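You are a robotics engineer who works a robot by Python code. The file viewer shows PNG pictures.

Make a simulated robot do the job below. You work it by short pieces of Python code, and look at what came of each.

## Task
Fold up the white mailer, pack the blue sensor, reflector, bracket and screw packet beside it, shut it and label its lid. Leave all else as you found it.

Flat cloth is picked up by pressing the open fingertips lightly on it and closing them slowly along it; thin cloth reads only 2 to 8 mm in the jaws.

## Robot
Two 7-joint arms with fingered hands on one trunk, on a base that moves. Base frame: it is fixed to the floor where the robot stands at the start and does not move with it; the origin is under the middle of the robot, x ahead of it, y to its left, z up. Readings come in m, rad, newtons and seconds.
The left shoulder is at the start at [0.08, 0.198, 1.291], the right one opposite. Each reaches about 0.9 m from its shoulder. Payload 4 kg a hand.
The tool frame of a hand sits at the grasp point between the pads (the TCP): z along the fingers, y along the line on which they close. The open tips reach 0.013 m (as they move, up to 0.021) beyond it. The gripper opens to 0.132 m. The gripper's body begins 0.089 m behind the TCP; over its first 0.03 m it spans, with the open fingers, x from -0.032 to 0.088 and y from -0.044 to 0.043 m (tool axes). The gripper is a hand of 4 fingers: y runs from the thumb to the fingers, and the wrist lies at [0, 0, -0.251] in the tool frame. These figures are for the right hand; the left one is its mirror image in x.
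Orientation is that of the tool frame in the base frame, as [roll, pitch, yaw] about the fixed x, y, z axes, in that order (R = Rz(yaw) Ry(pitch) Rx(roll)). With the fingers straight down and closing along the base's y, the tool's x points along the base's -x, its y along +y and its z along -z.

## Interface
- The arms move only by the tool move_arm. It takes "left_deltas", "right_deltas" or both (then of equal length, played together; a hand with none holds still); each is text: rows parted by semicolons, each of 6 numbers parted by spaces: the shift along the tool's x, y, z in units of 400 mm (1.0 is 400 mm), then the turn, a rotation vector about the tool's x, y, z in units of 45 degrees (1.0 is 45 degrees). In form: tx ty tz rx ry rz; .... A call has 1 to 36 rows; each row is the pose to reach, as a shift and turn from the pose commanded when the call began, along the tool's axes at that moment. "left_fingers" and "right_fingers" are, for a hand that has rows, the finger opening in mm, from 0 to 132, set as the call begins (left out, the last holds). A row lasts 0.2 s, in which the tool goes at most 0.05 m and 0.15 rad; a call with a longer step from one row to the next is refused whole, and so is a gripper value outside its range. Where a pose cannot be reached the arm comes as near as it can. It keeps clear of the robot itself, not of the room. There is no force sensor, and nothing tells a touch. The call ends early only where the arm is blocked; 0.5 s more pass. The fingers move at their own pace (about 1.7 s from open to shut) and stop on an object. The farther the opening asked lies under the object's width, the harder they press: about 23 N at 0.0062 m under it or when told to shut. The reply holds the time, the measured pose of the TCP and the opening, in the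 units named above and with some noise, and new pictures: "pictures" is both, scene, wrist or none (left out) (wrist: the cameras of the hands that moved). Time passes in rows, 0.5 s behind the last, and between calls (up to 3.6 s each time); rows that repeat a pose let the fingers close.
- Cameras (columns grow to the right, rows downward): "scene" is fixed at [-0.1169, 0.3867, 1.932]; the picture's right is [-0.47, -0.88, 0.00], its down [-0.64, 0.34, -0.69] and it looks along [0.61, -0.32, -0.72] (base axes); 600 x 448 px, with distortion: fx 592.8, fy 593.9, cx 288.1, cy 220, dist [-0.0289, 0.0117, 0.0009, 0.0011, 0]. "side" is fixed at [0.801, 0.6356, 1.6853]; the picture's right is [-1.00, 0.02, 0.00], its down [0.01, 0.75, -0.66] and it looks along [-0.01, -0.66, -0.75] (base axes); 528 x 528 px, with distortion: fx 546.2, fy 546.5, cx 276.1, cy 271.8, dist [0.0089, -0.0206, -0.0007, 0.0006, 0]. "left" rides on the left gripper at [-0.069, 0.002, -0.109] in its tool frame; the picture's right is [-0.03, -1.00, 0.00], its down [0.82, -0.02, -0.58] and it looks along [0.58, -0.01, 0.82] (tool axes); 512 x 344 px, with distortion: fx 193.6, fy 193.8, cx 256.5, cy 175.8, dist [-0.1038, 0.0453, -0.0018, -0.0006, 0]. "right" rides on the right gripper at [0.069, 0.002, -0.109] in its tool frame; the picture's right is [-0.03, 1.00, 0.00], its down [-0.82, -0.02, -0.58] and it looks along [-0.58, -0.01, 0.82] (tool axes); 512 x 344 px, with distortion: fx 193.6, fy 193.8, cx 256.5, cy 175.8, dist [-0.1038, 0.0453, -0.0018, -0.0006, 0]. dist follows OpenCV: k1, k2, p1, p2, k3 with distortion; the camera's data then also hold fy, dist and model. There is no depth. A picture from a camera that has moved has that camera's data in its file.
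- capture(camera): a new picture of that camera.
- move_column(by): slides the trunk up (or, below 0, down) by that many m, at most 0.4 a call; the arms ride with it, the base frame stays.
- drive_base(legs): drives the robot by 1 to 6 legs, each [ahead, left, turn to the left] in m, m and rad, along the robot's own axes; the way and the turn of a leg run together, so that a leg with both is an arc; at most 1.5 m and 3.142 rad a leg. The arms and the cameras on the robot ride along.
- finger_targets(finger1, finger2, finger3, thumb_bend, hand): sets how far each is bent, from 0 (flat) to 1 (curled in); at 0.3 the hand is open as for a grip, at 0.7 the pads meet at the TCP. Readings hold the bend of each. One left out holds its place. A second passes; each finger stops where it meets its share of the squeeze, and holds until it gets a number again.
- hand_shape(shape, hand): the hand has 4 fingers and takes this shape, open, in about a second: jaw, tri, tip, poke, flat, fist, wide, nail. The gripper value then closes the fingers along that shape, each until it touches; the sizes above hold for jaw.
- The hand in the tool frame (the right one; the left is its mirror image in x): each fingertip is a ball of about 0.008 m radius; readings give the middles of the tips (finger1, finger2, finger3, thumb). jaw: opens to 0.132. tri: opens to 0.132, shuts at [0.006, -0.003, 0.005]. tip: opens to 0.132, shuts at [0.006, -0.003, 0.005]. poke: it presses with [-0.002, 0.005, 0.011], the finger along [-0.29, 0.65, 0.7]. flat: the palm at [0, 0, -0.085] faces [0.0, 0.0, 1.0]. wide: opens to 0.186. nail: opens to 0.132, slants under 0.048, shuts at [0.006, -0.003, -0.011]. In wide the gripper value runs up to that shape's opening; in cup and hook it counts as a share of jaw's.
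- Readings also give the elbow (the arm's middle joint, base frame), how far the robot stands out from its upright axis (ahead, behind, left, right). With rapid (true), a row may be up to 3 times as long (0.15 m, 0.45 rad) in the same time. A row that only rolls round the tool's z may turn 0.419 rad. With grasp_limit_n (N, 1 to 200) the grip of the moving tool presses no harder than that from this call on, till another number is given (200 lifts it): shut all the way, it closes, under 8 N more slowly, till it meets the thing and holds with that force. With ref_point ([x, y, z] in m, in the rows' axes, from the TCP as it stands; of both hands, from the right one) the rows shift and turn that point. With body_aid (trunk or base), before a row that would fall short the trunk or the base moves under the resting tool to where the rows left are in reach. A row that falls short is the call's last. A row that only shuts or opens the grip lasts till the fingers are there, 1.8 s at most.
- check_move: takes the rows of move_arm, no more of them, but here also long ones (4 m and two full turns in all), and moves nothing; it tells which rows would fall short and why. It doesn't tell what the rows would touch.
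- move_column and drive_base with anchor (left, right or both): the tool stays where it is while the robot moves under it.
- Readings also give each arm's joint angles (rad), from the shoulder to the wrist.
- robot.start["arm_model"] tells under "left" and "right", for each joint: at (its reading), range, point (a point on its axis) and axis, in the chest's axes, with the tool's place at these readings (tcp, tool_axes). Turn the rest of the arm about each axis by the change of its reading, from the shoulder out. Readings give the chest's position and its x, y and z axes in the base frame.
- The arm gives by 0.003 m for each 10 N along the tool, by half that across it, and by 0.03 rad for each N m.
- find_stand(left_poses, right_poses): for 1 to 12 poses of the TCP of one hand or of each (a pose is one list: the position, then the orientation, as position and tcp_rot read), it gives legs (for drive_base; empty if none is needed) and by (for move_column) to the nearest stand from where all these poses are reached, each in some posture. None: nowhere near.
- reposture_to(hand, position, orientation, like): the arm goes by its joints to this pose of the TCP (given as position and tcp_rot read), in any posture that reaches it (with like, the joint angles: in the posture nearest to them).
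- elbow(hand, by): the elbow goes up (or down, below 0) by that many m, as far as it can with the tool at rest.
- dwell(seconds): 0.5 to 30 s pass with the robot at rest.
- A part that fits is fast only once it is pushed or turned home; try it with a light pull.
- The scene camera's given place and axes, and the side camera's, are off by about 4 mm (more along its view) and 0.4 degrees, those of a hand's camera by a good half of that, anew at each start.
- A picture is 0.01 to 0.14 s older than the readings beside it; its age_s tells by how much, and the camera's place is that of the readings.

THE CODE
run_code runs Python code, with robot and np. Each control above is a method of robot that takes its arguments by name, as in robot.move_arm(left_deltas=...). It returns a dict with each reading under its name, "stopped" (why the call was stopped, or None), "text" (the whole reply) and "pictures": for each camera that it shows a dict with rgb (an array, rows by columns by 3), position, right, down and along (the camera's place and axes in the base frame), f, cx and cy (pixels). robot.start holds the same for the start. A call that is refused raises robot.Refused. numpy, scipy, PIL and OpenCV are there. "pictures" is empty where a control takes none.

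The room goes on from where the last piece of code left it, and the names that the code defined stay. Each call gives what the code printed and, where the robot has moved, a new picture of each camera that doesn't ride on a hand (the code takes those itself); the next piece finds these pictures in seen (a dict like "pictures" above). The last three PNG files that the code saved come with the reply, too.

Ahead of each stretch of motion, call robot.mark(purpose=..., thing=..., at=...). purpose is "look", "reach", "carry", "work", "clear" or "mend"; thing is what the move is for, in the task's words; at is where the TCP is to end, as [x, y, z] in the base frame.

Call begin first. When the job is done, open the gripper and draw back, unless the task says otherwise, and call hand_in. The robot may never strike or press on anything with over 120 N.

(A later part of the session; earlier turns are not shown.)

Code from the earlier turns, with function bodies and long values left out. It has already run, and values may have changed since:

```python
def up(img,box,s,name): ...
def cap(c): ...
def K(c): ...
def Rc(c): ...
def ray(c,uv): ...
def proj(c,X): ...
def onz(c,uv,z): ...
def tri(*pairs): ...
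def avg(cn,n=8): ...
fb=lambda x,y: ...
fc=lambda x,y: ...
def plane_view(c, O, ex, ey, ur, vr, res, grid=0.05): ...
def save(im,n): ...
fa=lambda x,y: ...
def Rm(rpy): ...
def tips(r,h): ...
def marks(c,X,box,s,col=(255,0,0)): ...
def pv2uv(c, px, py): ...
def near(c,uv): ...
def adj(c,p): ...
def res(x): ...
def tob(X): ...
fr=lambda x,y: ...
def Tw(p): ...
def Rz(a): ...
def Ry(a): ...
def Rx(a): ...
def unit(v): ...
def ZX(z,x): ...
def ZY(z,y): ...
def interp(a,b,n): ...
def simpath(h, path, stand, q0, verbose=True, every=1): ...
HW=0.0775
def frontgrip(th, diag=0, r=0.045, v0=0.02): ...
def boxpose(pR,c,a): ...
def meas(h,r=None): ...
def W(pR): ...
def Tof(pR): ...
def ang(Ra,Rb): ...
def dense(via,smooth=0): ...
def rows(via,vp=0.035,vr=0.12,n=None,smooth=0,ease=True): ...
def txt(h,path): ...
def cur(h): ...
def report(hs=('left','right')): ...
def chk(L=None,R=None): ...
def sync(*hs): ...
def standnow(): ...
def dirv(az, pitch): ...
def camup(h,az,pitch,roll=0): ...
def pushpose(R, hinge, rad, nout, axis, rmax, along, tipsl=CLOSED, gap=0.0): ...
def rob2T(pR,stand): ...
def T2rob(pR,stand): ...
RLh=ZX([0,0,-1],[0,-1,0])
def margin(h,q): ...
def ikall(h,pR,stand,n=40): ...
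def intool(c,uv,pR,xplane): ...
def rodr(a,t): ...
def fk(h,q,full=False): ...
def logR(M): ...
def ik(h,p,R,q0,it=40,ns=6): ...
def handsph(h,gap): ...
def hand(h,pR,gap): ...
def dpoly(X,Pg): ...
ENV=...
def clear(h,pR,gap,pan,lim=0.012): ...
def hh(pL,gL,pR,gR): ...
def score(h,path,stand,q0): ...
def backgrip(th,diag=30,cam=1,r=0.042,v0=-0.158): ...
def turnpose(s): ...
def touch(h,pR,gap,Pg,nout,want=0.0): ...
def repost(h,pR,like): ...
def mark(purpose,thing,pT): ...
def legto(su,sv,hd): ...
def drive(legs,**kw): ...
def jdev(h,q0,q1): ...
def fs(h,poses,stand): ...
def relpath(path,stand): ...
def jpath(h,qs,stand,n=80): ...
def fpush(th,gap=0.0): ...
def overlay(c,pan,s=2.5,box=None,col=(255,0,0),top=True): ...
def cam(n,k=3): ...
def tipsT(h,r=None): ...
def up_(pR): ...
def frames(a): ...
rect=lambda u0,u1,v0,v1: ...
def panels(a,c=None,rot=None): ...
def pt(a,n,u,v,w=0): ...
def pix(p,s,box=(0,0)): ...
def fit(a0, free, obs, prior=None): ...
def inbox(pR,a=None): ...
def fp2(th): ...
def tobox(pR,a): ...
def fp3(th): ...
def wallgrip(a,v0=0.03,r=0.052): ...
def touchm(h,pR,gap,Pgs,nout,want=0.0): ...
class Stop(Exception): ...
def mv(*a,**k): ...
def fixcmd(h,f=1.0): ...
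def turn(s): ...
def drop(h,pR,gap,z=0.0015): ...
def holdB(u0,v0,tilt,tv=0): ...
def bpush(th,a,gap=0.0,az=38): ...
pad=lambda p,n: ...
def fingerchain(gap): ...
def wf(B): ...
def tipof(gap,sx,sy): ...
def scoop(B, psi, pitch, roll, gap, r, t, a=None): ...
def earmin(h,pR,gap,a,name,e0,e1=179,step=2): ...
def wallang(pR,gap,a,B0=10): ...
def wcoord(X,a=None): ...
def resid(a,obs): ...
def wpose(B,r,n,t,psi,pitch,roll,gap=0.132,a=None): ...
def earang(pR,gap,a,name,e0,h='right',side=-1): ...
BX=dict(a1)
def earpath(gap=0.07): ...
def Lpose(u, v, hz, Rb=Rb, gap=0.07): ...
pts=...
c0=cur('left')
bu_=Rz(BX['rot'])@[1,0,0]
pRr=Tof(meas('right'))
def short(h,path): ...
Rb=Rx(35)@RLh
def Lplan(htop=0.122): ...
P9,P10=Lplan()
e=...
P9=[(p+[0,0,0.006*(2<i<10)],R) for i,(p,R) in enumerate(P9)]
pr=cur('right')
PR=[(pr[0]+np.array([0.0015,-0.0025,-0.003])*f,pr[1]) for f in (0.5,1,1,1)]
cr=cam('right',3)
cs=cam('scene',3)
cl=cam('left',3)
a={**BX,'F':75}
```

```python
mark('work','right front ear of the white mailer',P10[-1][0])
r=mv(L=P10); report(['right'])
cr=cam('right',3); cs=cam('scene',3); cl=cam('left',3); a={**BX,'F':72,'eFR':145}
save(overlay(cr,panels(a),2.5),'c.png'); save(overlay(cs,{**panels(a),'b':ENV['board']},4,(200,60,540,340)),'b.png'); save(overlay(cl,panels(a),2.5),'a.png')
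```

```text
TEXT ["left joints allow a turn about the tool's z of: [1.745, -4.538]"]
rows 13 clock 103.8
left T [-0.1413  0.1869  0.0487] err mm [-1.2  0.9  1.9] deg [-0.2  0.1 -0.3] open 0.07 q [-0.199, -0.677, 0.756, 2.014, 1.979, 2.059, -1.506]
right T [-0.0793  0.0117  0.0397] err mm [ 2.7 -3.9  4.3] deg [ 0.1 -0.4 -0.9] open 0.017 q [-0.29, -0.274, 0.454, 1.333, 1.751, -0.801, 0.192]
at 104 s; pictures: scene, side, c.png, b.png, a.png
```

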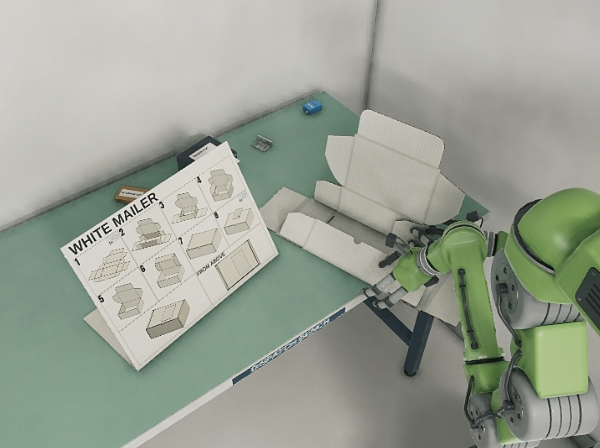

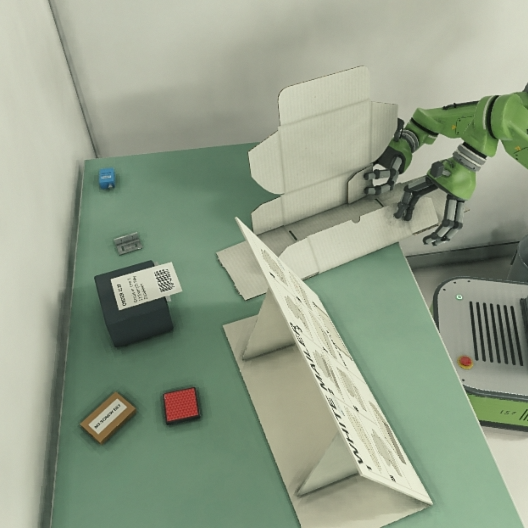

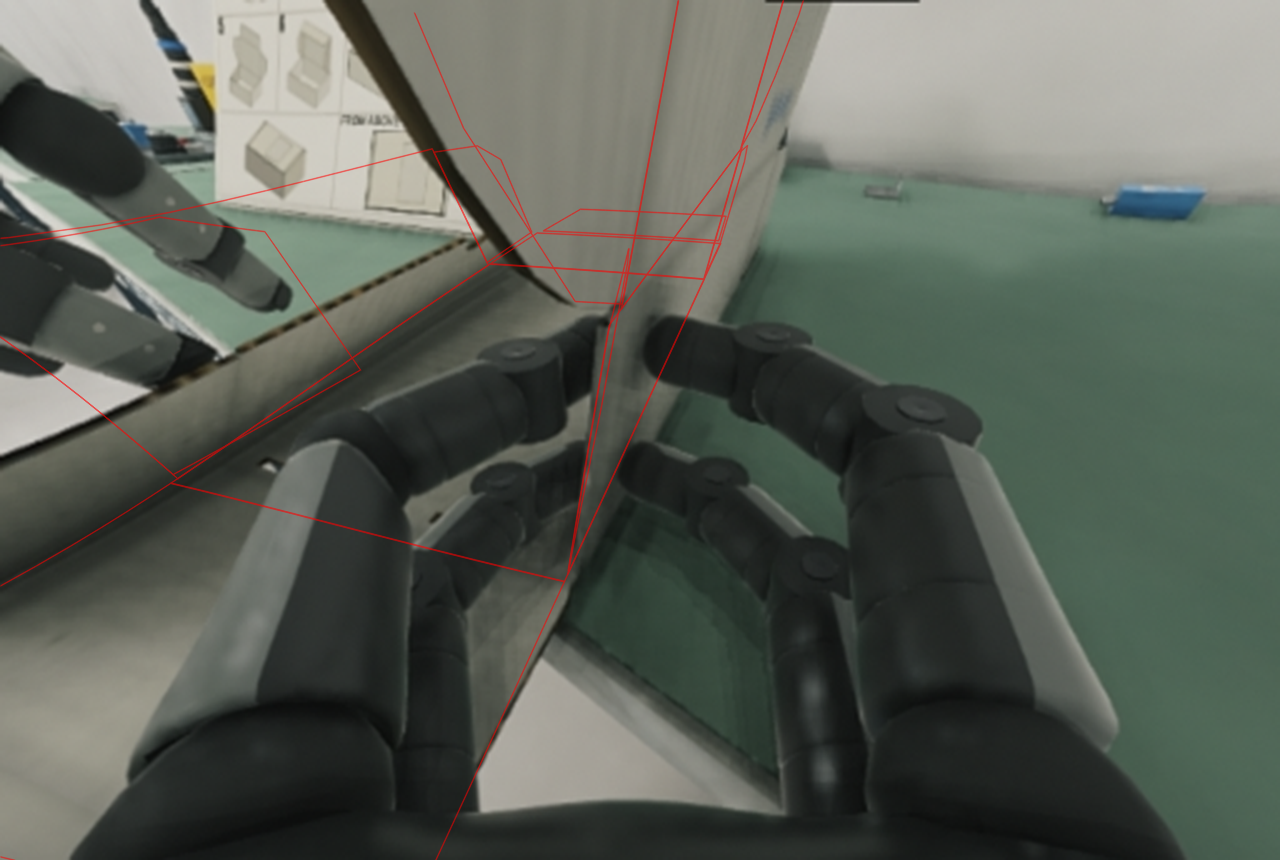

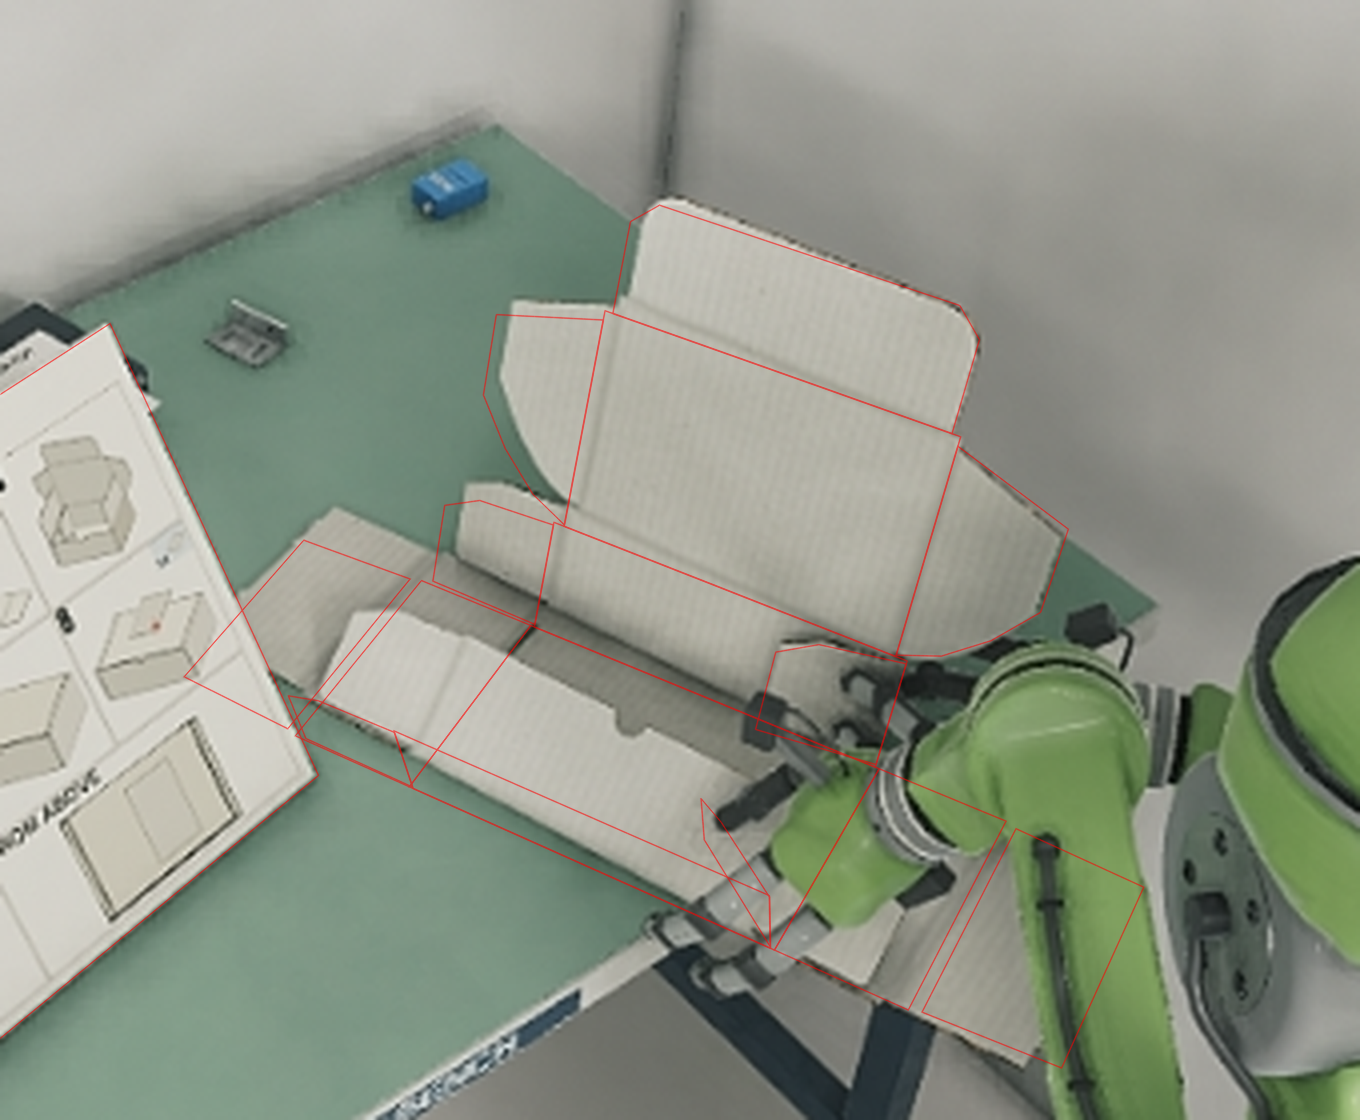

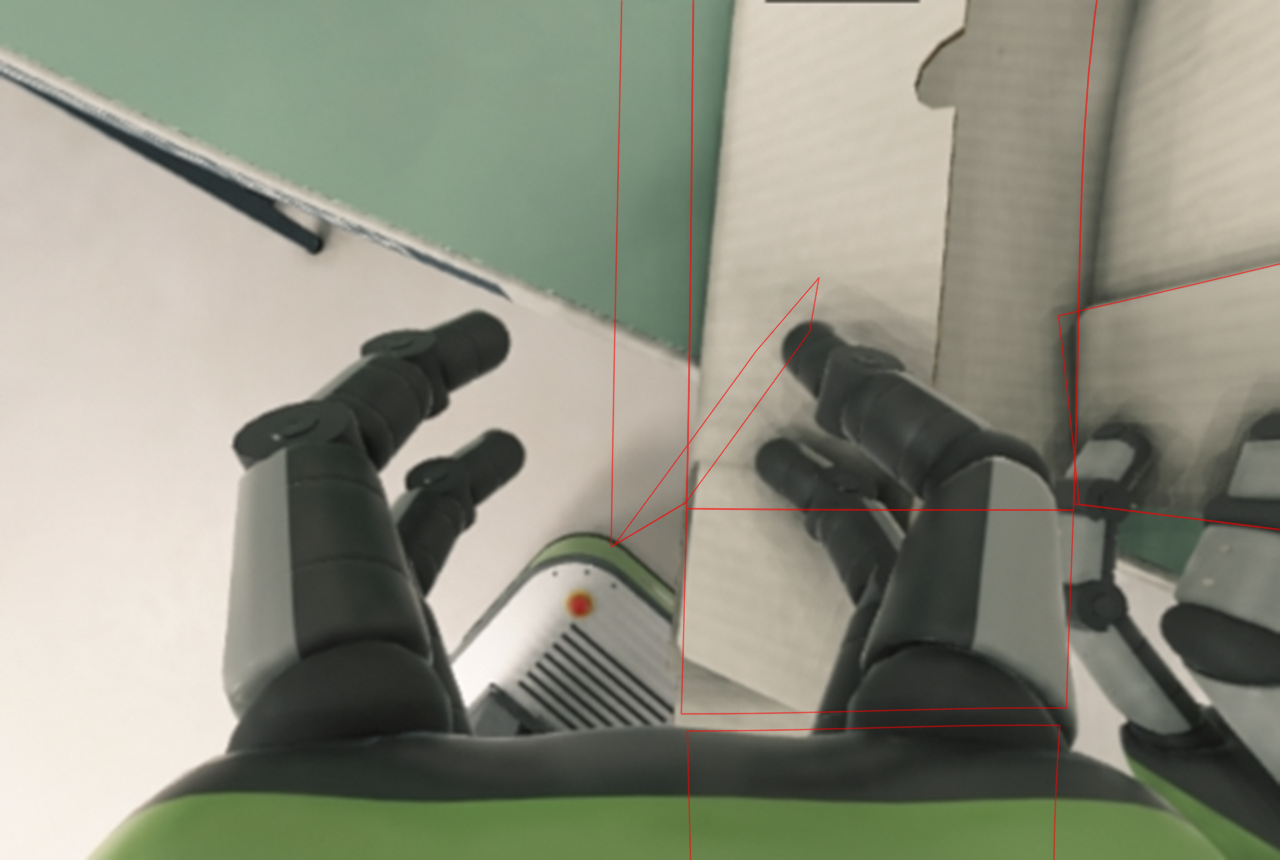

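```python
via=[cur('left'),Lpose(-0.066,-0.095,0.066,Rb),Lpose(-0.10,-0.135,0.066,Rb),Lpose(-0.128,-0.150,0.05,Rb)]
P11=rows(via,vp=0.02,smooth=4); print(short('left',P11))
mark('mend','right front ear of the white mailer',P11[-1][0])
r=mv(L=P11); report(['right'])
cr=cam('right',3); cs=cam('scene',3); cl=cam('left',3); a={**BX,'F':76,'eFR':0,'rot':-73.5,'cu':-0.020,'cv':0.1255}
save(overlay(cr,panels(a),2.5),'c.png'); save(overlay(cs,{**panels(a),'b':ENV['board']},4,(200,60,540,340)),'b.png'); save(overlay(cl,panels(a),2.5),'a.png')
```

```text
every row is in reach
TEXT ["left joints allow a turn about the tool's z of: [1.745, -4.363]"]
rows 8 clock 105.9
left T [-0.2411  0.2309  0.0437] err mm [ 2.3  0.5 -0.1] deg [-0.2 -0.  -0.1] open 0.0704 q [-0.344, -0.988, 0.545, 2.393, 1.974, 1.969, -1.271]
right T [-0.0787  0.0129  0.0383] err mm [ 3.3 -2.7  2.9] deg [ 0.2 -0.2 -0.6] open 0.017 q [-0.29, -0.283, 0.476, 1.312, 1.758, -0.812, 0.19]
at 106 s; pictures: scene, side, c.png, b.png, a.png
```

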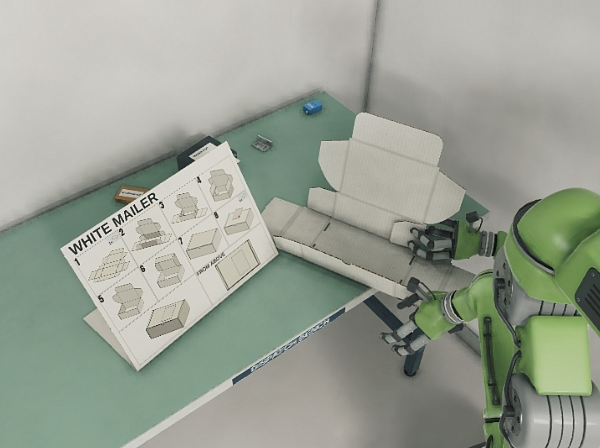

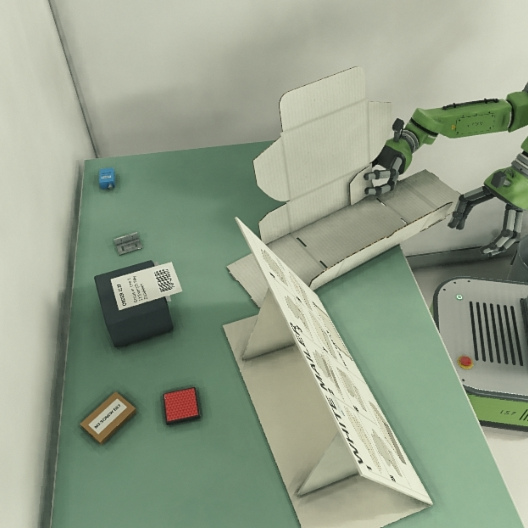

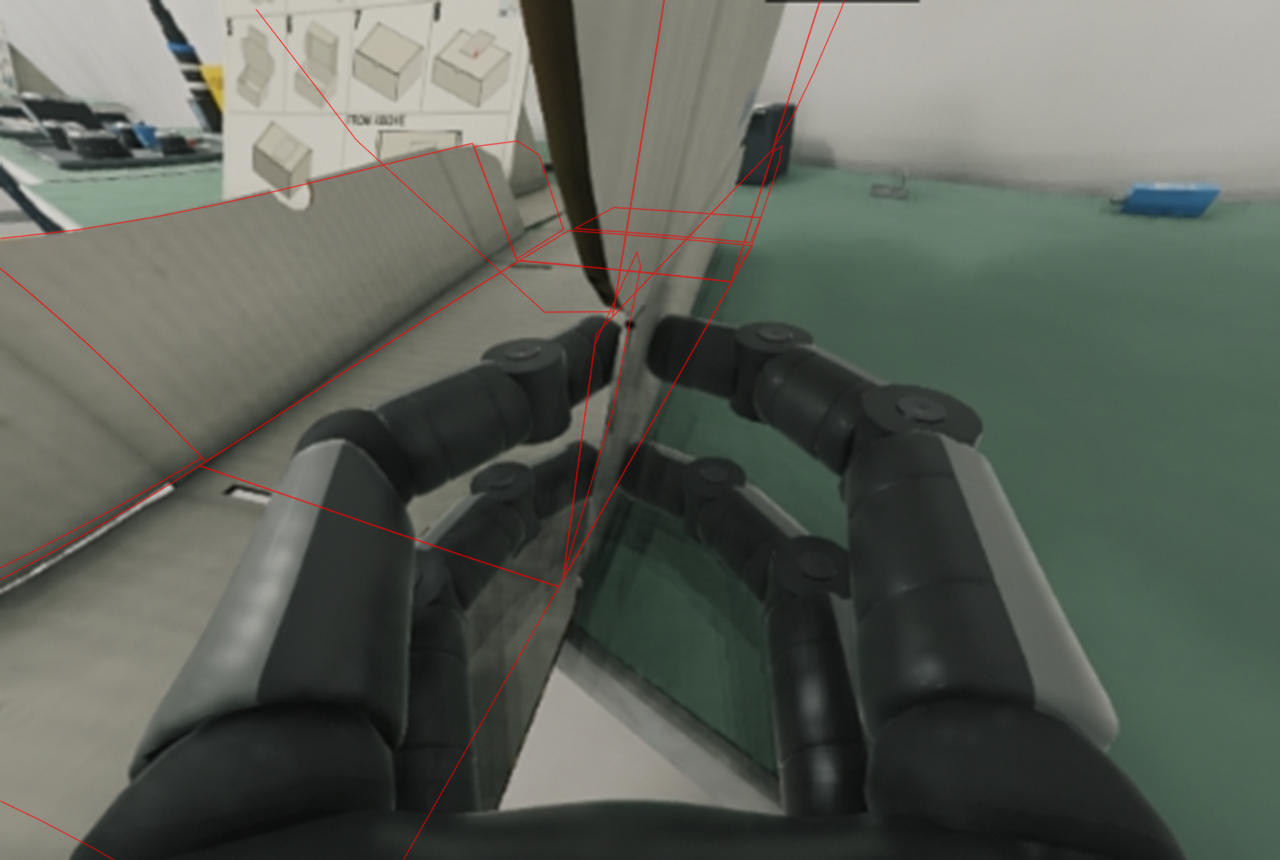

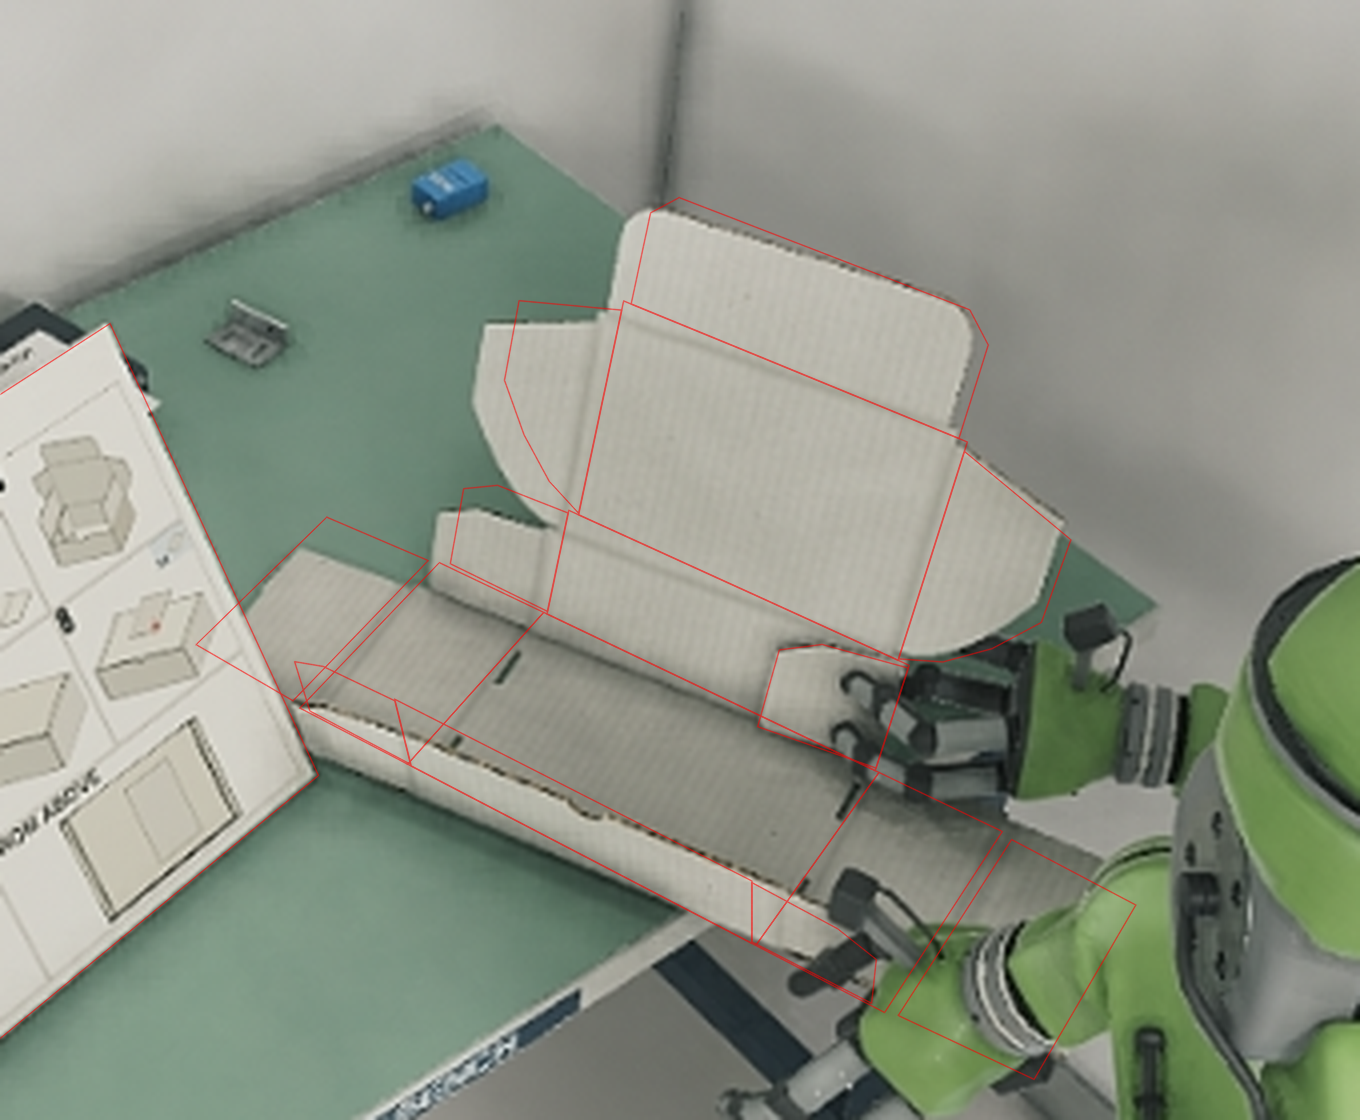

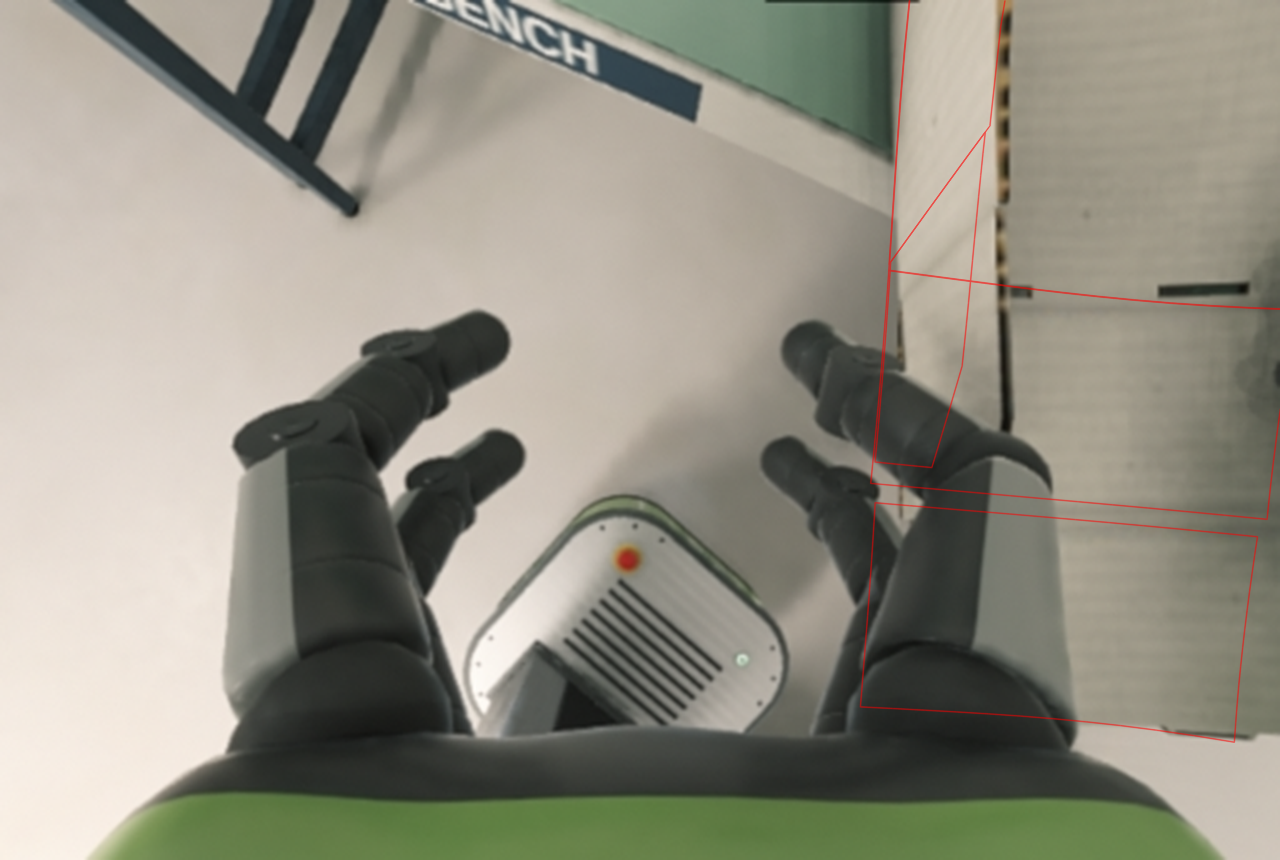

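```python
b1=(200,60)
obs=[(cs,pix((597,311),4,b1),'lid',(0.304,0.108)),(cs,pix((957,432),4,b1),'lid',(0.304,-0.108)),(cs,pix((300,547),4,b1),'iL',(0.071,0.282)),(cs,pix((508,667),4,b1),'base',(0.0405,0.112)),(cs,pix((848,802),4,b1),'base',(0.0405,-0.112)),
(cl,pix((1203,290),2.5),'base',(0.0405,-0.112)),(cl,pix((1003,205),2.5),'F',(-0.156,-0.115)),(cl,pix((1005,20),2.5),'F',(-0.156,0.1),(-0.156,-0.1)),(cl,pix((890,20),2.5),'base',(-0.0775,0.1),(-0.0775,-0.1)),(cl,pix((1007,420),2.5),'eFR',(-0.154,-0.115),(-0.151,-0.166)),
(cr,pix((172,485),2.5),'base',(-0.0775,-0.1175)),(cr,pix((100,226),2.5),'F',(-0.156,0.1),(-0.156,-0.1)),(cr,pix((532,267),2.5),'base',(-0.0405,0.112)),(cs,pix((400,735),4,b1),'F',(-0.156,0.1),(-0.156,-0.1))]
a1=fit({**BX,'F':79,'eFR':0},['cu','cv','rot','B','F','eFR'],obs); print(resid(a1,obs)); BX=dict(a1)
def eartouch(h,Rb,gap,a,name,s,r,sx=-1,sy=-1):
    F=frames(a)[name]; sg=-1 if name[1]=='F' else 1; sv=-1 if name[2]=='R' else 1
    X=F[0]@[sg*(HW+r),sv*(0.115+s),0]+F[1]; nout=-F[0][:,2]; R=Rz(a['rot'])@Rb
    p=X+nout*0.0093-R@tipof(gap,sx,sy); nh=unit(nout*[1,1,0])
    p[2]=r-(R@tipof(gap,sx,sy))[2]
    return touch(h,(p,R),gap,panels(a)[name],nh)
G=0.09; Rb=Ry(-6)@Rx(35)@RLh; E=[]
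for e,s,F in [(0,0.052,79),(15,0.048,81),(35,0.043,81),(60,0.039,79),(85,0.038,76),(110,0.040,74),(135,0.048,72),(150,0.052,72)]:
    a={**BX,'eFR':e,'F':F}; pR=eartouch('left',Rb,G,a,'eFR',s,0.043); E.append(pR)
    X,r_,k=hand('left',pR,G); d=dpoly(X,panels(a)['eFR'])-r_; i=d.argmin(); Fr=frames(a)['eFR']; loc=Fr[0].T@(X[i]-Fr[1])
    print(e,np.round(tobox((pR[0]+pR[1]@tipof(G,-1,-1),np.eye(3)),BX)[0],3),'contact r %.3f s %.3f'%(-loc[0]-HW,-loc[1]-0.115),clear('left',pR,G,panels(a),0.012))
print(np.round(tobox((tipsT('left')[2],np.eye(3)),BX)[0],3),np.round(tobox((tipsT('left')[3],np.eye(3)),BX)[0],3))
st=(E[0][0]-0.006*bu_,E[0][1]); P12=rows([cur('left'),st],n=3)+rows([st]+E,vp=0.012,smooth=2); print(len(P12),short('left',P12))
```

```text
{'cu': (-0.0271, 0.0007), 'cv': (0.1299, 0.0008), 'rot': (-67.7854, 0.2741), 'B': (77.2455, 0.8751), 'F': (75.0408, 0.9267), 'eFR': (2.9482, 2.0774)} rms 0.51 max 1.51
[('lid', (0.304, 0.108), np.float64(0.8)), ('lid', (0.304, -0.108), np.float64(0.1)), ('iL', (0.071, 0.282), np.float64(3.0)), ('base', (0.0405, 0.112), np.float64(0.9)), ('base', (0.0405, -0.112), np.float64(0.7)), ('base', (0.0405, -0.112), np.float64(1.0)), ('F', (-0.156, -0.115), np.float64(1.8)), ('F', (-0.156, 0.1), np.float64(0.3)), ('base', (-0.0775, 0.1), np.float64(1.2)), ('eFR', (-0.154, -0.115), np.float64(0.0)), ('base', (-0.0775, -0.1175), np.float64(2.3)), ('F', (-0.156, 0.1), np.float64(0.4)), ('base', (-0.0405, 0.112), np.float64(1.8)), ('F', (-0.156, 0.1), np.float64(2.0))]
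0 [-0.101 -0.167  0.043] contact r 0.065 s 0.065 ['eFR/dist 0']
15 [-0.083 -0.164  0.043] contact r 0.067 s 0.066 ['eFR/fing 0']
35 [-0.067 -0.155  0.043] contact r 0.041 s 0.043 ['eFR/tip 0']
60 [-0.057 -0.142  0.043] contact r 0.038 s 0.038 ['eFR/tip 0']
85 [-0.052 -0.127  0.043] contact r 0.036 s 0.036 ['eFR/tip 0']
110 [-0.05  -0.111  0.043] contact r 0.034 s 0.037 ['eFR/tip 0']
135 [-0.051 -0.089  0.043] contact r 0.033 s 0.046 ['eFR/tip 0']
150 [-0.056 -0.076  0.043] contact r 0.034 s 0.051 ['eFR/tip 0']
[-0.131 -0.173  0.03 ] [-0.13  -0.143  0.049]
16 every row is in reach
at 106 s; pictures: scene, side
```

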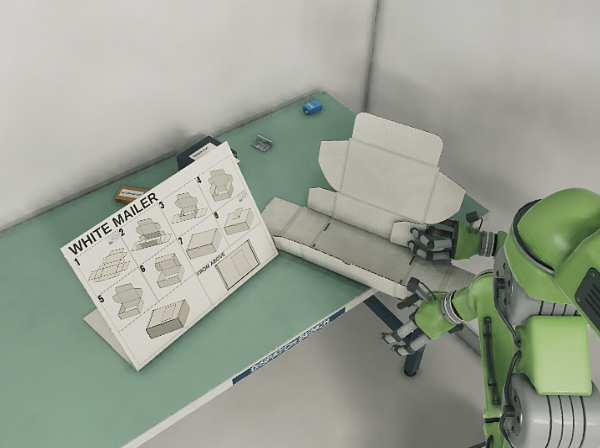

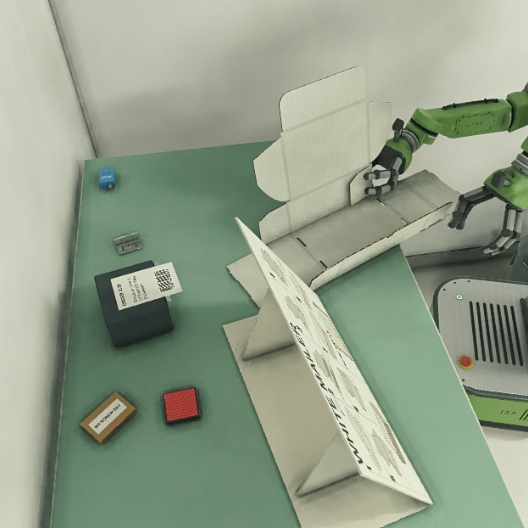

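```python
E=[]
for e,s,F in [(3,0.052,75),(16,0.044,77),(35,0.038,77),(60,0.035,76),(85,0.035,75),(110,0.038,73),(135,0.046,72),(150,0.052,72)]:
    a={**BX,'eFR':e,'F':F}; E.append(eartouch('left',Rb,G,a,'eFR',s,0.042))
print([np.round(tobox((pR[0]+pR[1]@tipof(G,-1,-1),np.eye(3)),BX)[0],3).tolist() for pR in E])
st=(E[0][0]-0.005*bu_-0.002*(Rz(BX['rot'])@[0,1,0]),E[0][1]); P12=rows([cur('left'),st],n=3)+rows([st]+E[:3],vp=0.011,smooth=1)
mark('work','right front ear of the white mailer',E[-1][0])
r=mv(L=P12,lf=90); report(['right'])
cr=cam('right',3); cl=cam('left',3); a={**BX,'F':77,'eFR':35}
save(overlay(cr,panels(a),2.5),'c.png'); save(overlay(cl,panels(a),2.5),'a.png')
```

```text
[[-0.102, -0.168, 0.042], [-0.087, -0.161, 0.042], [-0.073, -0.151, 0.042], [-0.062, -0.14, 0.042], [-0.055, -0.127, 0.042], [-0.052, -0.112, 0.042], [-0.052, -0.091, 0.042], [-0.056, -0.076, 0.042]]
TEXT ["left joints allow a turn about the tool's z of: [2.094, -4.189]"]
rows 9 clock 108.2
left T [-0.2305  0.1828  0.0287] err mm [ 0.1  1.1 -1.6] deg [-0.1  0.  -0.1] open 0.0901 q [-0.487, -0.874, 0.529, 2.307, 1.95, 1.991, -1.093]
right T [-0.0786  0.0127  0.0383] err mm [ 3.4 -2.9  2.9] deg [ 0.2 -0.1 -0.4] open 0.0171 q [-0.29, -0.283, 0.478, 1.314, 1.756, -0.81, 0.192]
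at 108 s; pictures: scene, side, c.png, a.png
```

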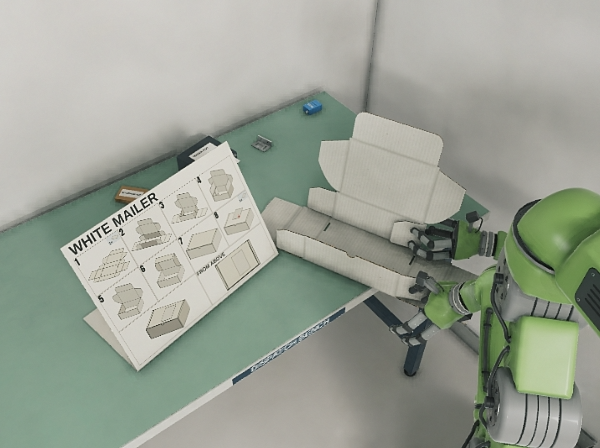

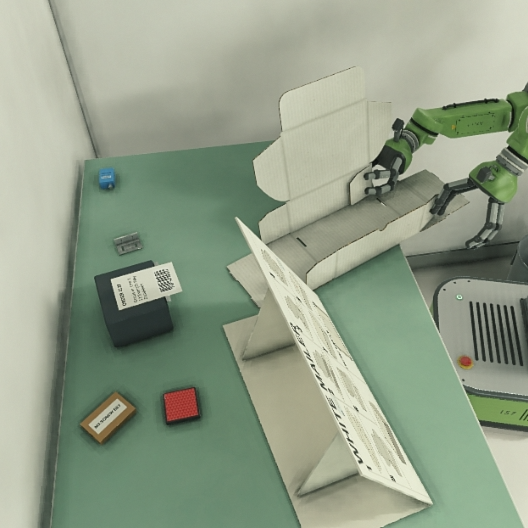

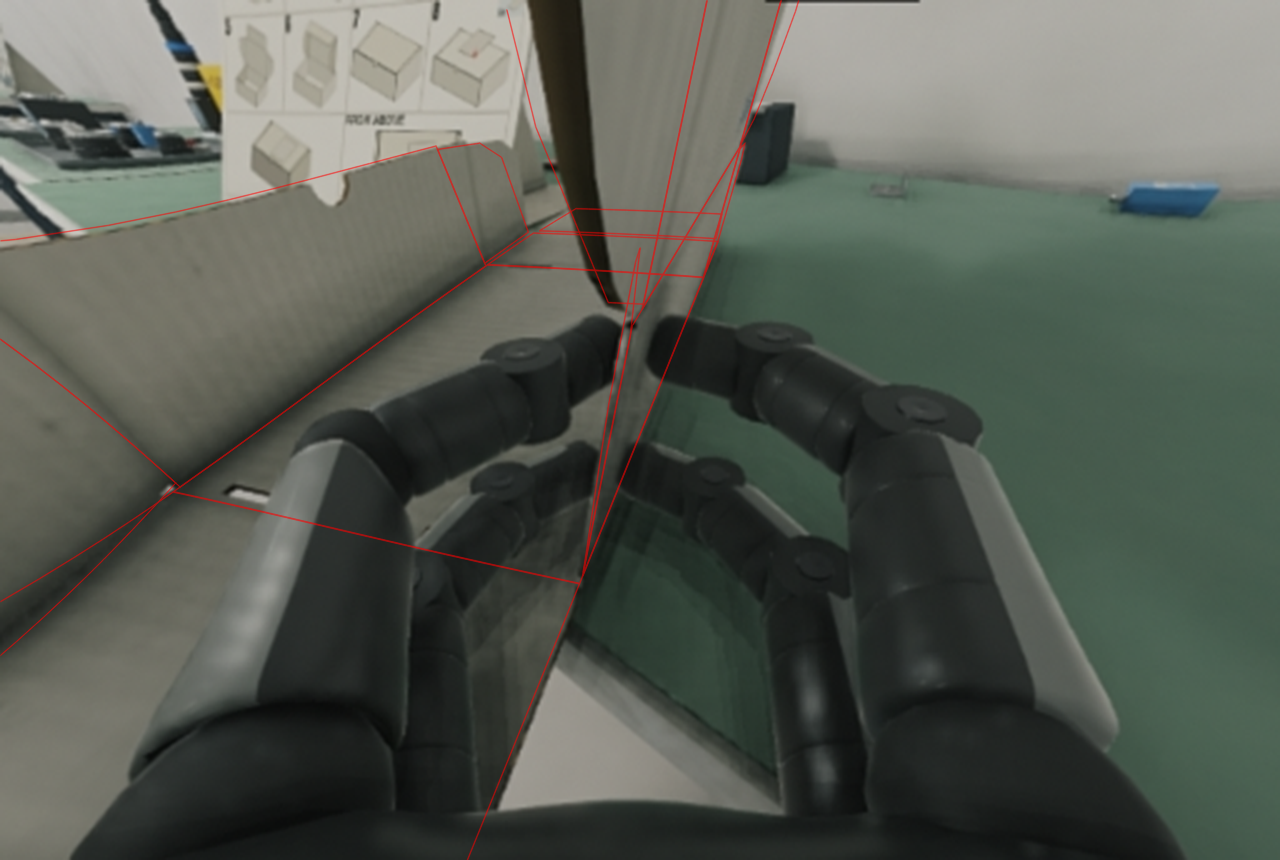

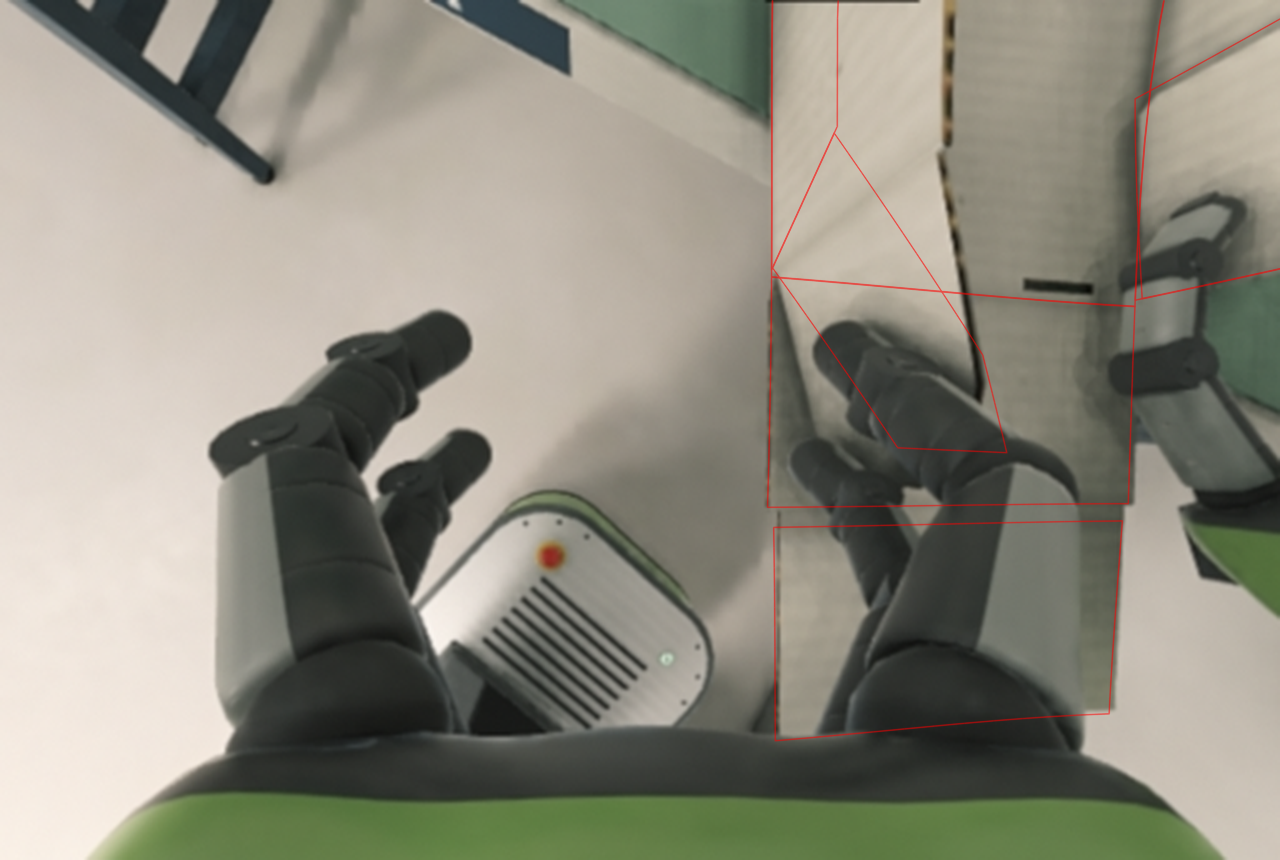

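```python
obs=[(cl,pix((1058,287),2.5),'base',(0.0405,-0.112)),(cl,pix((944,150),2.5),'F',(-0.156,-0.115)),(cl,pix((950,20),2.5),'F',(-0.156,0.1),(-0.156,-0.1)),(cl,pix((770,20),2.5),'base',(-0.0775,0.1),(-0.0775,-0.1)),(cl,pix((978,380),2.5),'eFR',(-0.154,-0.115),(-0.151,-0.166)),
(cl,pix((808,420),2.5),'eFR',(-0.0795,-0.115),(-0.0805,-0.189)),(cl,pix((1134,503),2.5),'oR',(0.0775,-0.197)),(cl,pix((1115,709),2.5),'iR',(0.071,-0.282)),(cl,pix((768,505),2.5),'oR',(-0.0775,-0.197)),
(cr,pix((170,488),2.5),'base',(-0.0775,-0.1175)),(cr,pix((100,232),2.5),'F',(-0.156,0.1),(-0.156,-0.1)),(cr,pix((532,267),2.5),'base',(-0.0405,0.112))]
a2=fit({**BX,'F':95,'eFR':17},['cu','cv','rot','F','eFR','oR'],obs); print(resid(a2,obs))
def contact(h,pR,G,a,name):
    X,r_,k=hand(h,pR,G); Pg=panels(a)[name]; d=dpoly(X,Pg)-r_; i=d.argmin(); Fr=frames(a)[name]; loc=Fr[0].T@(X[i]-Fr[1]); return abs(loc[0])-HW,abs(loc[1])-0.115
print(contact('left',Tof(meas('left')),0.09,a2,'eFR'))
for pitch,lean,G in [(30,-6,0.09),(28,-8,0.11)]:
  Rb=Ry(lean)@Rx(pitch)@RLh; E=[]
  for e,s,F,hz in [(6,0.066,78,0.028),(18,0.064,82,0.028),(35,0.061,85,0.028),(55,0.057,85,0.029),(75,0.053,81,0.031),(95,0.049,75,0.034),(115,0.047,71,0.038),(135,0.049,70,0.042),(150,0.052,70,0.044)]:
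    a={**BX,'eFR':e,'F':F}; pR=eartouch('left',Rb,G,a,'eFR',s,hz); E.append(pR)
    print(e,np.round(tobox((pR[0]+pR[1]@tipof(G,-1,-1),np.eye(3)),BX)[0],3),'r %.3f s %.3f'%contact('left',pR,G,a,'eFR'),clear('left',pR,G,panels(a),0.01))
  print(short('left',rows([cur('left')]+E,vp=0.012)[:36]))
```

```text
{'cu': (-0.0269, 0.0006), 'cv': (0.13, 0.0009), 'rot': (-67.4782, 0.2688), 'F': (92.7898, 0.9953), 'eFR': (13.4743, 1.572), 'oR': (0.1369, 0.6421)} rms 0.57 max 1.72
[('base', (0.0405, -0.112), np.float64(0.8)), ('F', (-0.156, -0.115), np.float64(2.5)), ('F', (-0.156, 0.1), np.float64(0.2)), ('base', (-0.0775, 0.1), np.float64(0.8)), ('eFR', (-0.154, -0.115), np.float64(0.2)), ('eFR', (-0.0795, -0.115), np.float64(0.2)), ('oR', (0.0775, -0.197), np.float64(0.9)), ('iR', (0.071, -0.282), np.float64(1.5)), ('oR', (-0.0775, -0.197), np.float64(1.2)), ('base', (-0.0775, -0.1175), np.float64(1.8)), ('F', (-0.156, 0.1), np.float64(0.6)), ('base', (-0.0405, 0.112), np.float64(1.9))]
(np.float64(0.04055481344731035), np.float64(0.03483998492805675))
6 [-0.09  -0.182  0.028] r 0.049 s 0.078 ['eFR/dist 0', 'iR/tip 8']
18 [-0.071 -0.179  0.028] r 0.046 s 0.076 ['eFR/dist 0', 'oR/tip 7', 'iR/tip 1']
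35 [-0.053 -0.17   0.028] r 0.026 s 0.061 ['eFR/tip 0', 'oR/tip 2', 'iR/tip 1']
55 [-0.039 -0.155  0.029] r 0.026 s 0.057 ['eFR/tip 0', 'oR/tip 2']
75 [-0.034 -0.137  0.031] r 0.024 s 0.052 ['eFR/tip 0', 'oR/tip 4']
95 [-0.038 -0.12   0.034] r 0.023 s 0.046 ['eFR/tip 0', 'oR/tip 7']
115 [-0.045 -0.105  0.038] r 0.025 s 0.043 ['eFR/tip 0']
135 [-0.051 -0.089  0.042] r 0.030 s 0.046 ['eFR/tip 0']
150 [-0.058 -0.076  0.044] r 0.035 s 0.050 ['eFR/tip 0']
every row is in reach
6 [-0.088 -0.182  0.028] r 0.050 s 0.077 ['eFR/dist 0', 'iR/tip 7']
18 [-0.07  -0.179  0.028] r 0.027 s 0.064 ['eFR/tip 0', 'oR/tip 8', 'iR/tip 2']
35 [-0.053 -0.17   0.028] r 0.026 s 0.061 ['eFR/tip 0', 'oR/tip 3', 'iR/tip 2']
55 [-0.039 -0.155  0.029] r 0.026 s 0.057 ['eFR/tip 0', 'oR/tip 3']
75 [-0.034 -0.137  0.031] r 0.024 s 0.052 ['eFR/tip 0', 'oR/tip 5']
95 [-0.038 -0.12   0.034] r 0.023 s 0.046 ['eFR/tip 0', 'oR/tip 8']
115 [-0.045 -0.105  0.038] r 0.025 s 0.043 ['eFR/tip 0']
135 [-0.051 -0.089  0.042] r 0.030 s 0.046 ['eFR/tip 0']
150 [-0.058 -0.076  0.044] r 0.035 s 0.050 ['eFR/tip 0']
every row is in reach
at 108 s; pictures: scene, side
```

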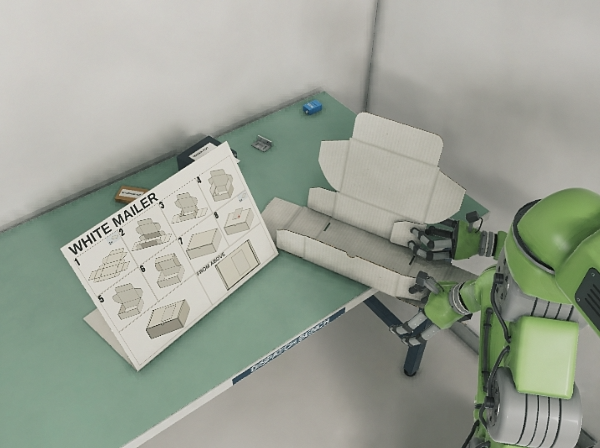

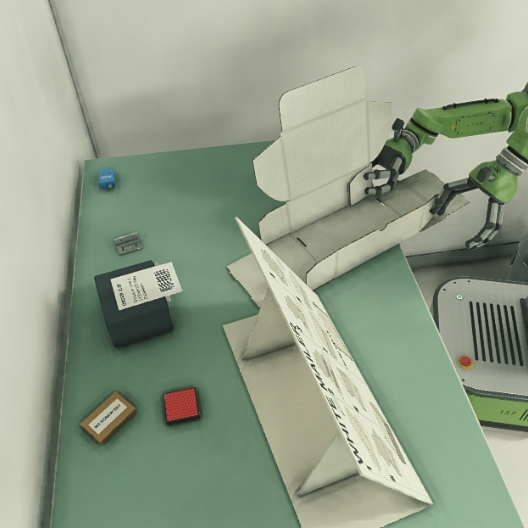

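```python
BX.update(cu=a2['cu'],cv=a2['cv'],rot=-67.6)
G=0.11; Rb=Ry(-8)@Rx(28)@RLh
EE=[eartouch('left',Rb,G,{**BX,'eFR':e,'F':F},'eFR',s,hz) for e,s,F,hz in [(9,0.064,79,0.028),(18,0.064,82,0.028),(35,0.061,85,0.028),(55,0.057,85,0.029),(75,0.053,82,0.031)]]
P13=rows([cur('left'),Lpose(-0.087,-0.168,0.034,Rb,G),EE[0]],n=5,smooth=2)+rows(EE,vp=0.011,smooth=2)
print(short('left',P13),[clear('left',p,G,{k:v for k,v in panels(BX).items() if k in('oR','iR')},0.004) for p in P13])
r=mv(L=P13,lf=110); report(['right'])
cr=cam('right',3); cl=cam('left',3); a={**BX,'F':82,'eFR':75}
save(overlay(cr,panels(a),2.5),'c.png'); save(overlay(cl,panels(a),2.5),'a.png')
```

```text
every row is in reach [[], [], [], [], ['iR/tip 4'], ['iR/tip 2'], ['iR/tip 2'], ['iR/tip 2'], ['oR/tip 3', 'iR/tip 3'], ['oR/tip 3'], ['oR/tip 3'], [], [], []]
TEXT ["left joints allow a turn about the tool's z of: [1.92, -4.363]"]
rows 14 clock 111.5
left T [-0.2056  0.1586  0.0177] err mm [ 1.6 -0.1 -0.5] deg [-0.  0.  0.] open 0.1104 q [-0.319, -0.763, 0.585, 2.203, 2.105, 2.03, -1.248]
right T [-0.0789  0.0125  0.0382] err mm [ 3.2 -3.1  2.8] deg [ 0.3 -0.2 -0.4] open 0.0171 q [-0.29, -0.283, 0.476, 1.314, 1.759, -0.81, 0.188]
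at 112 s; pictures: scene, side, c.png, a.png
```

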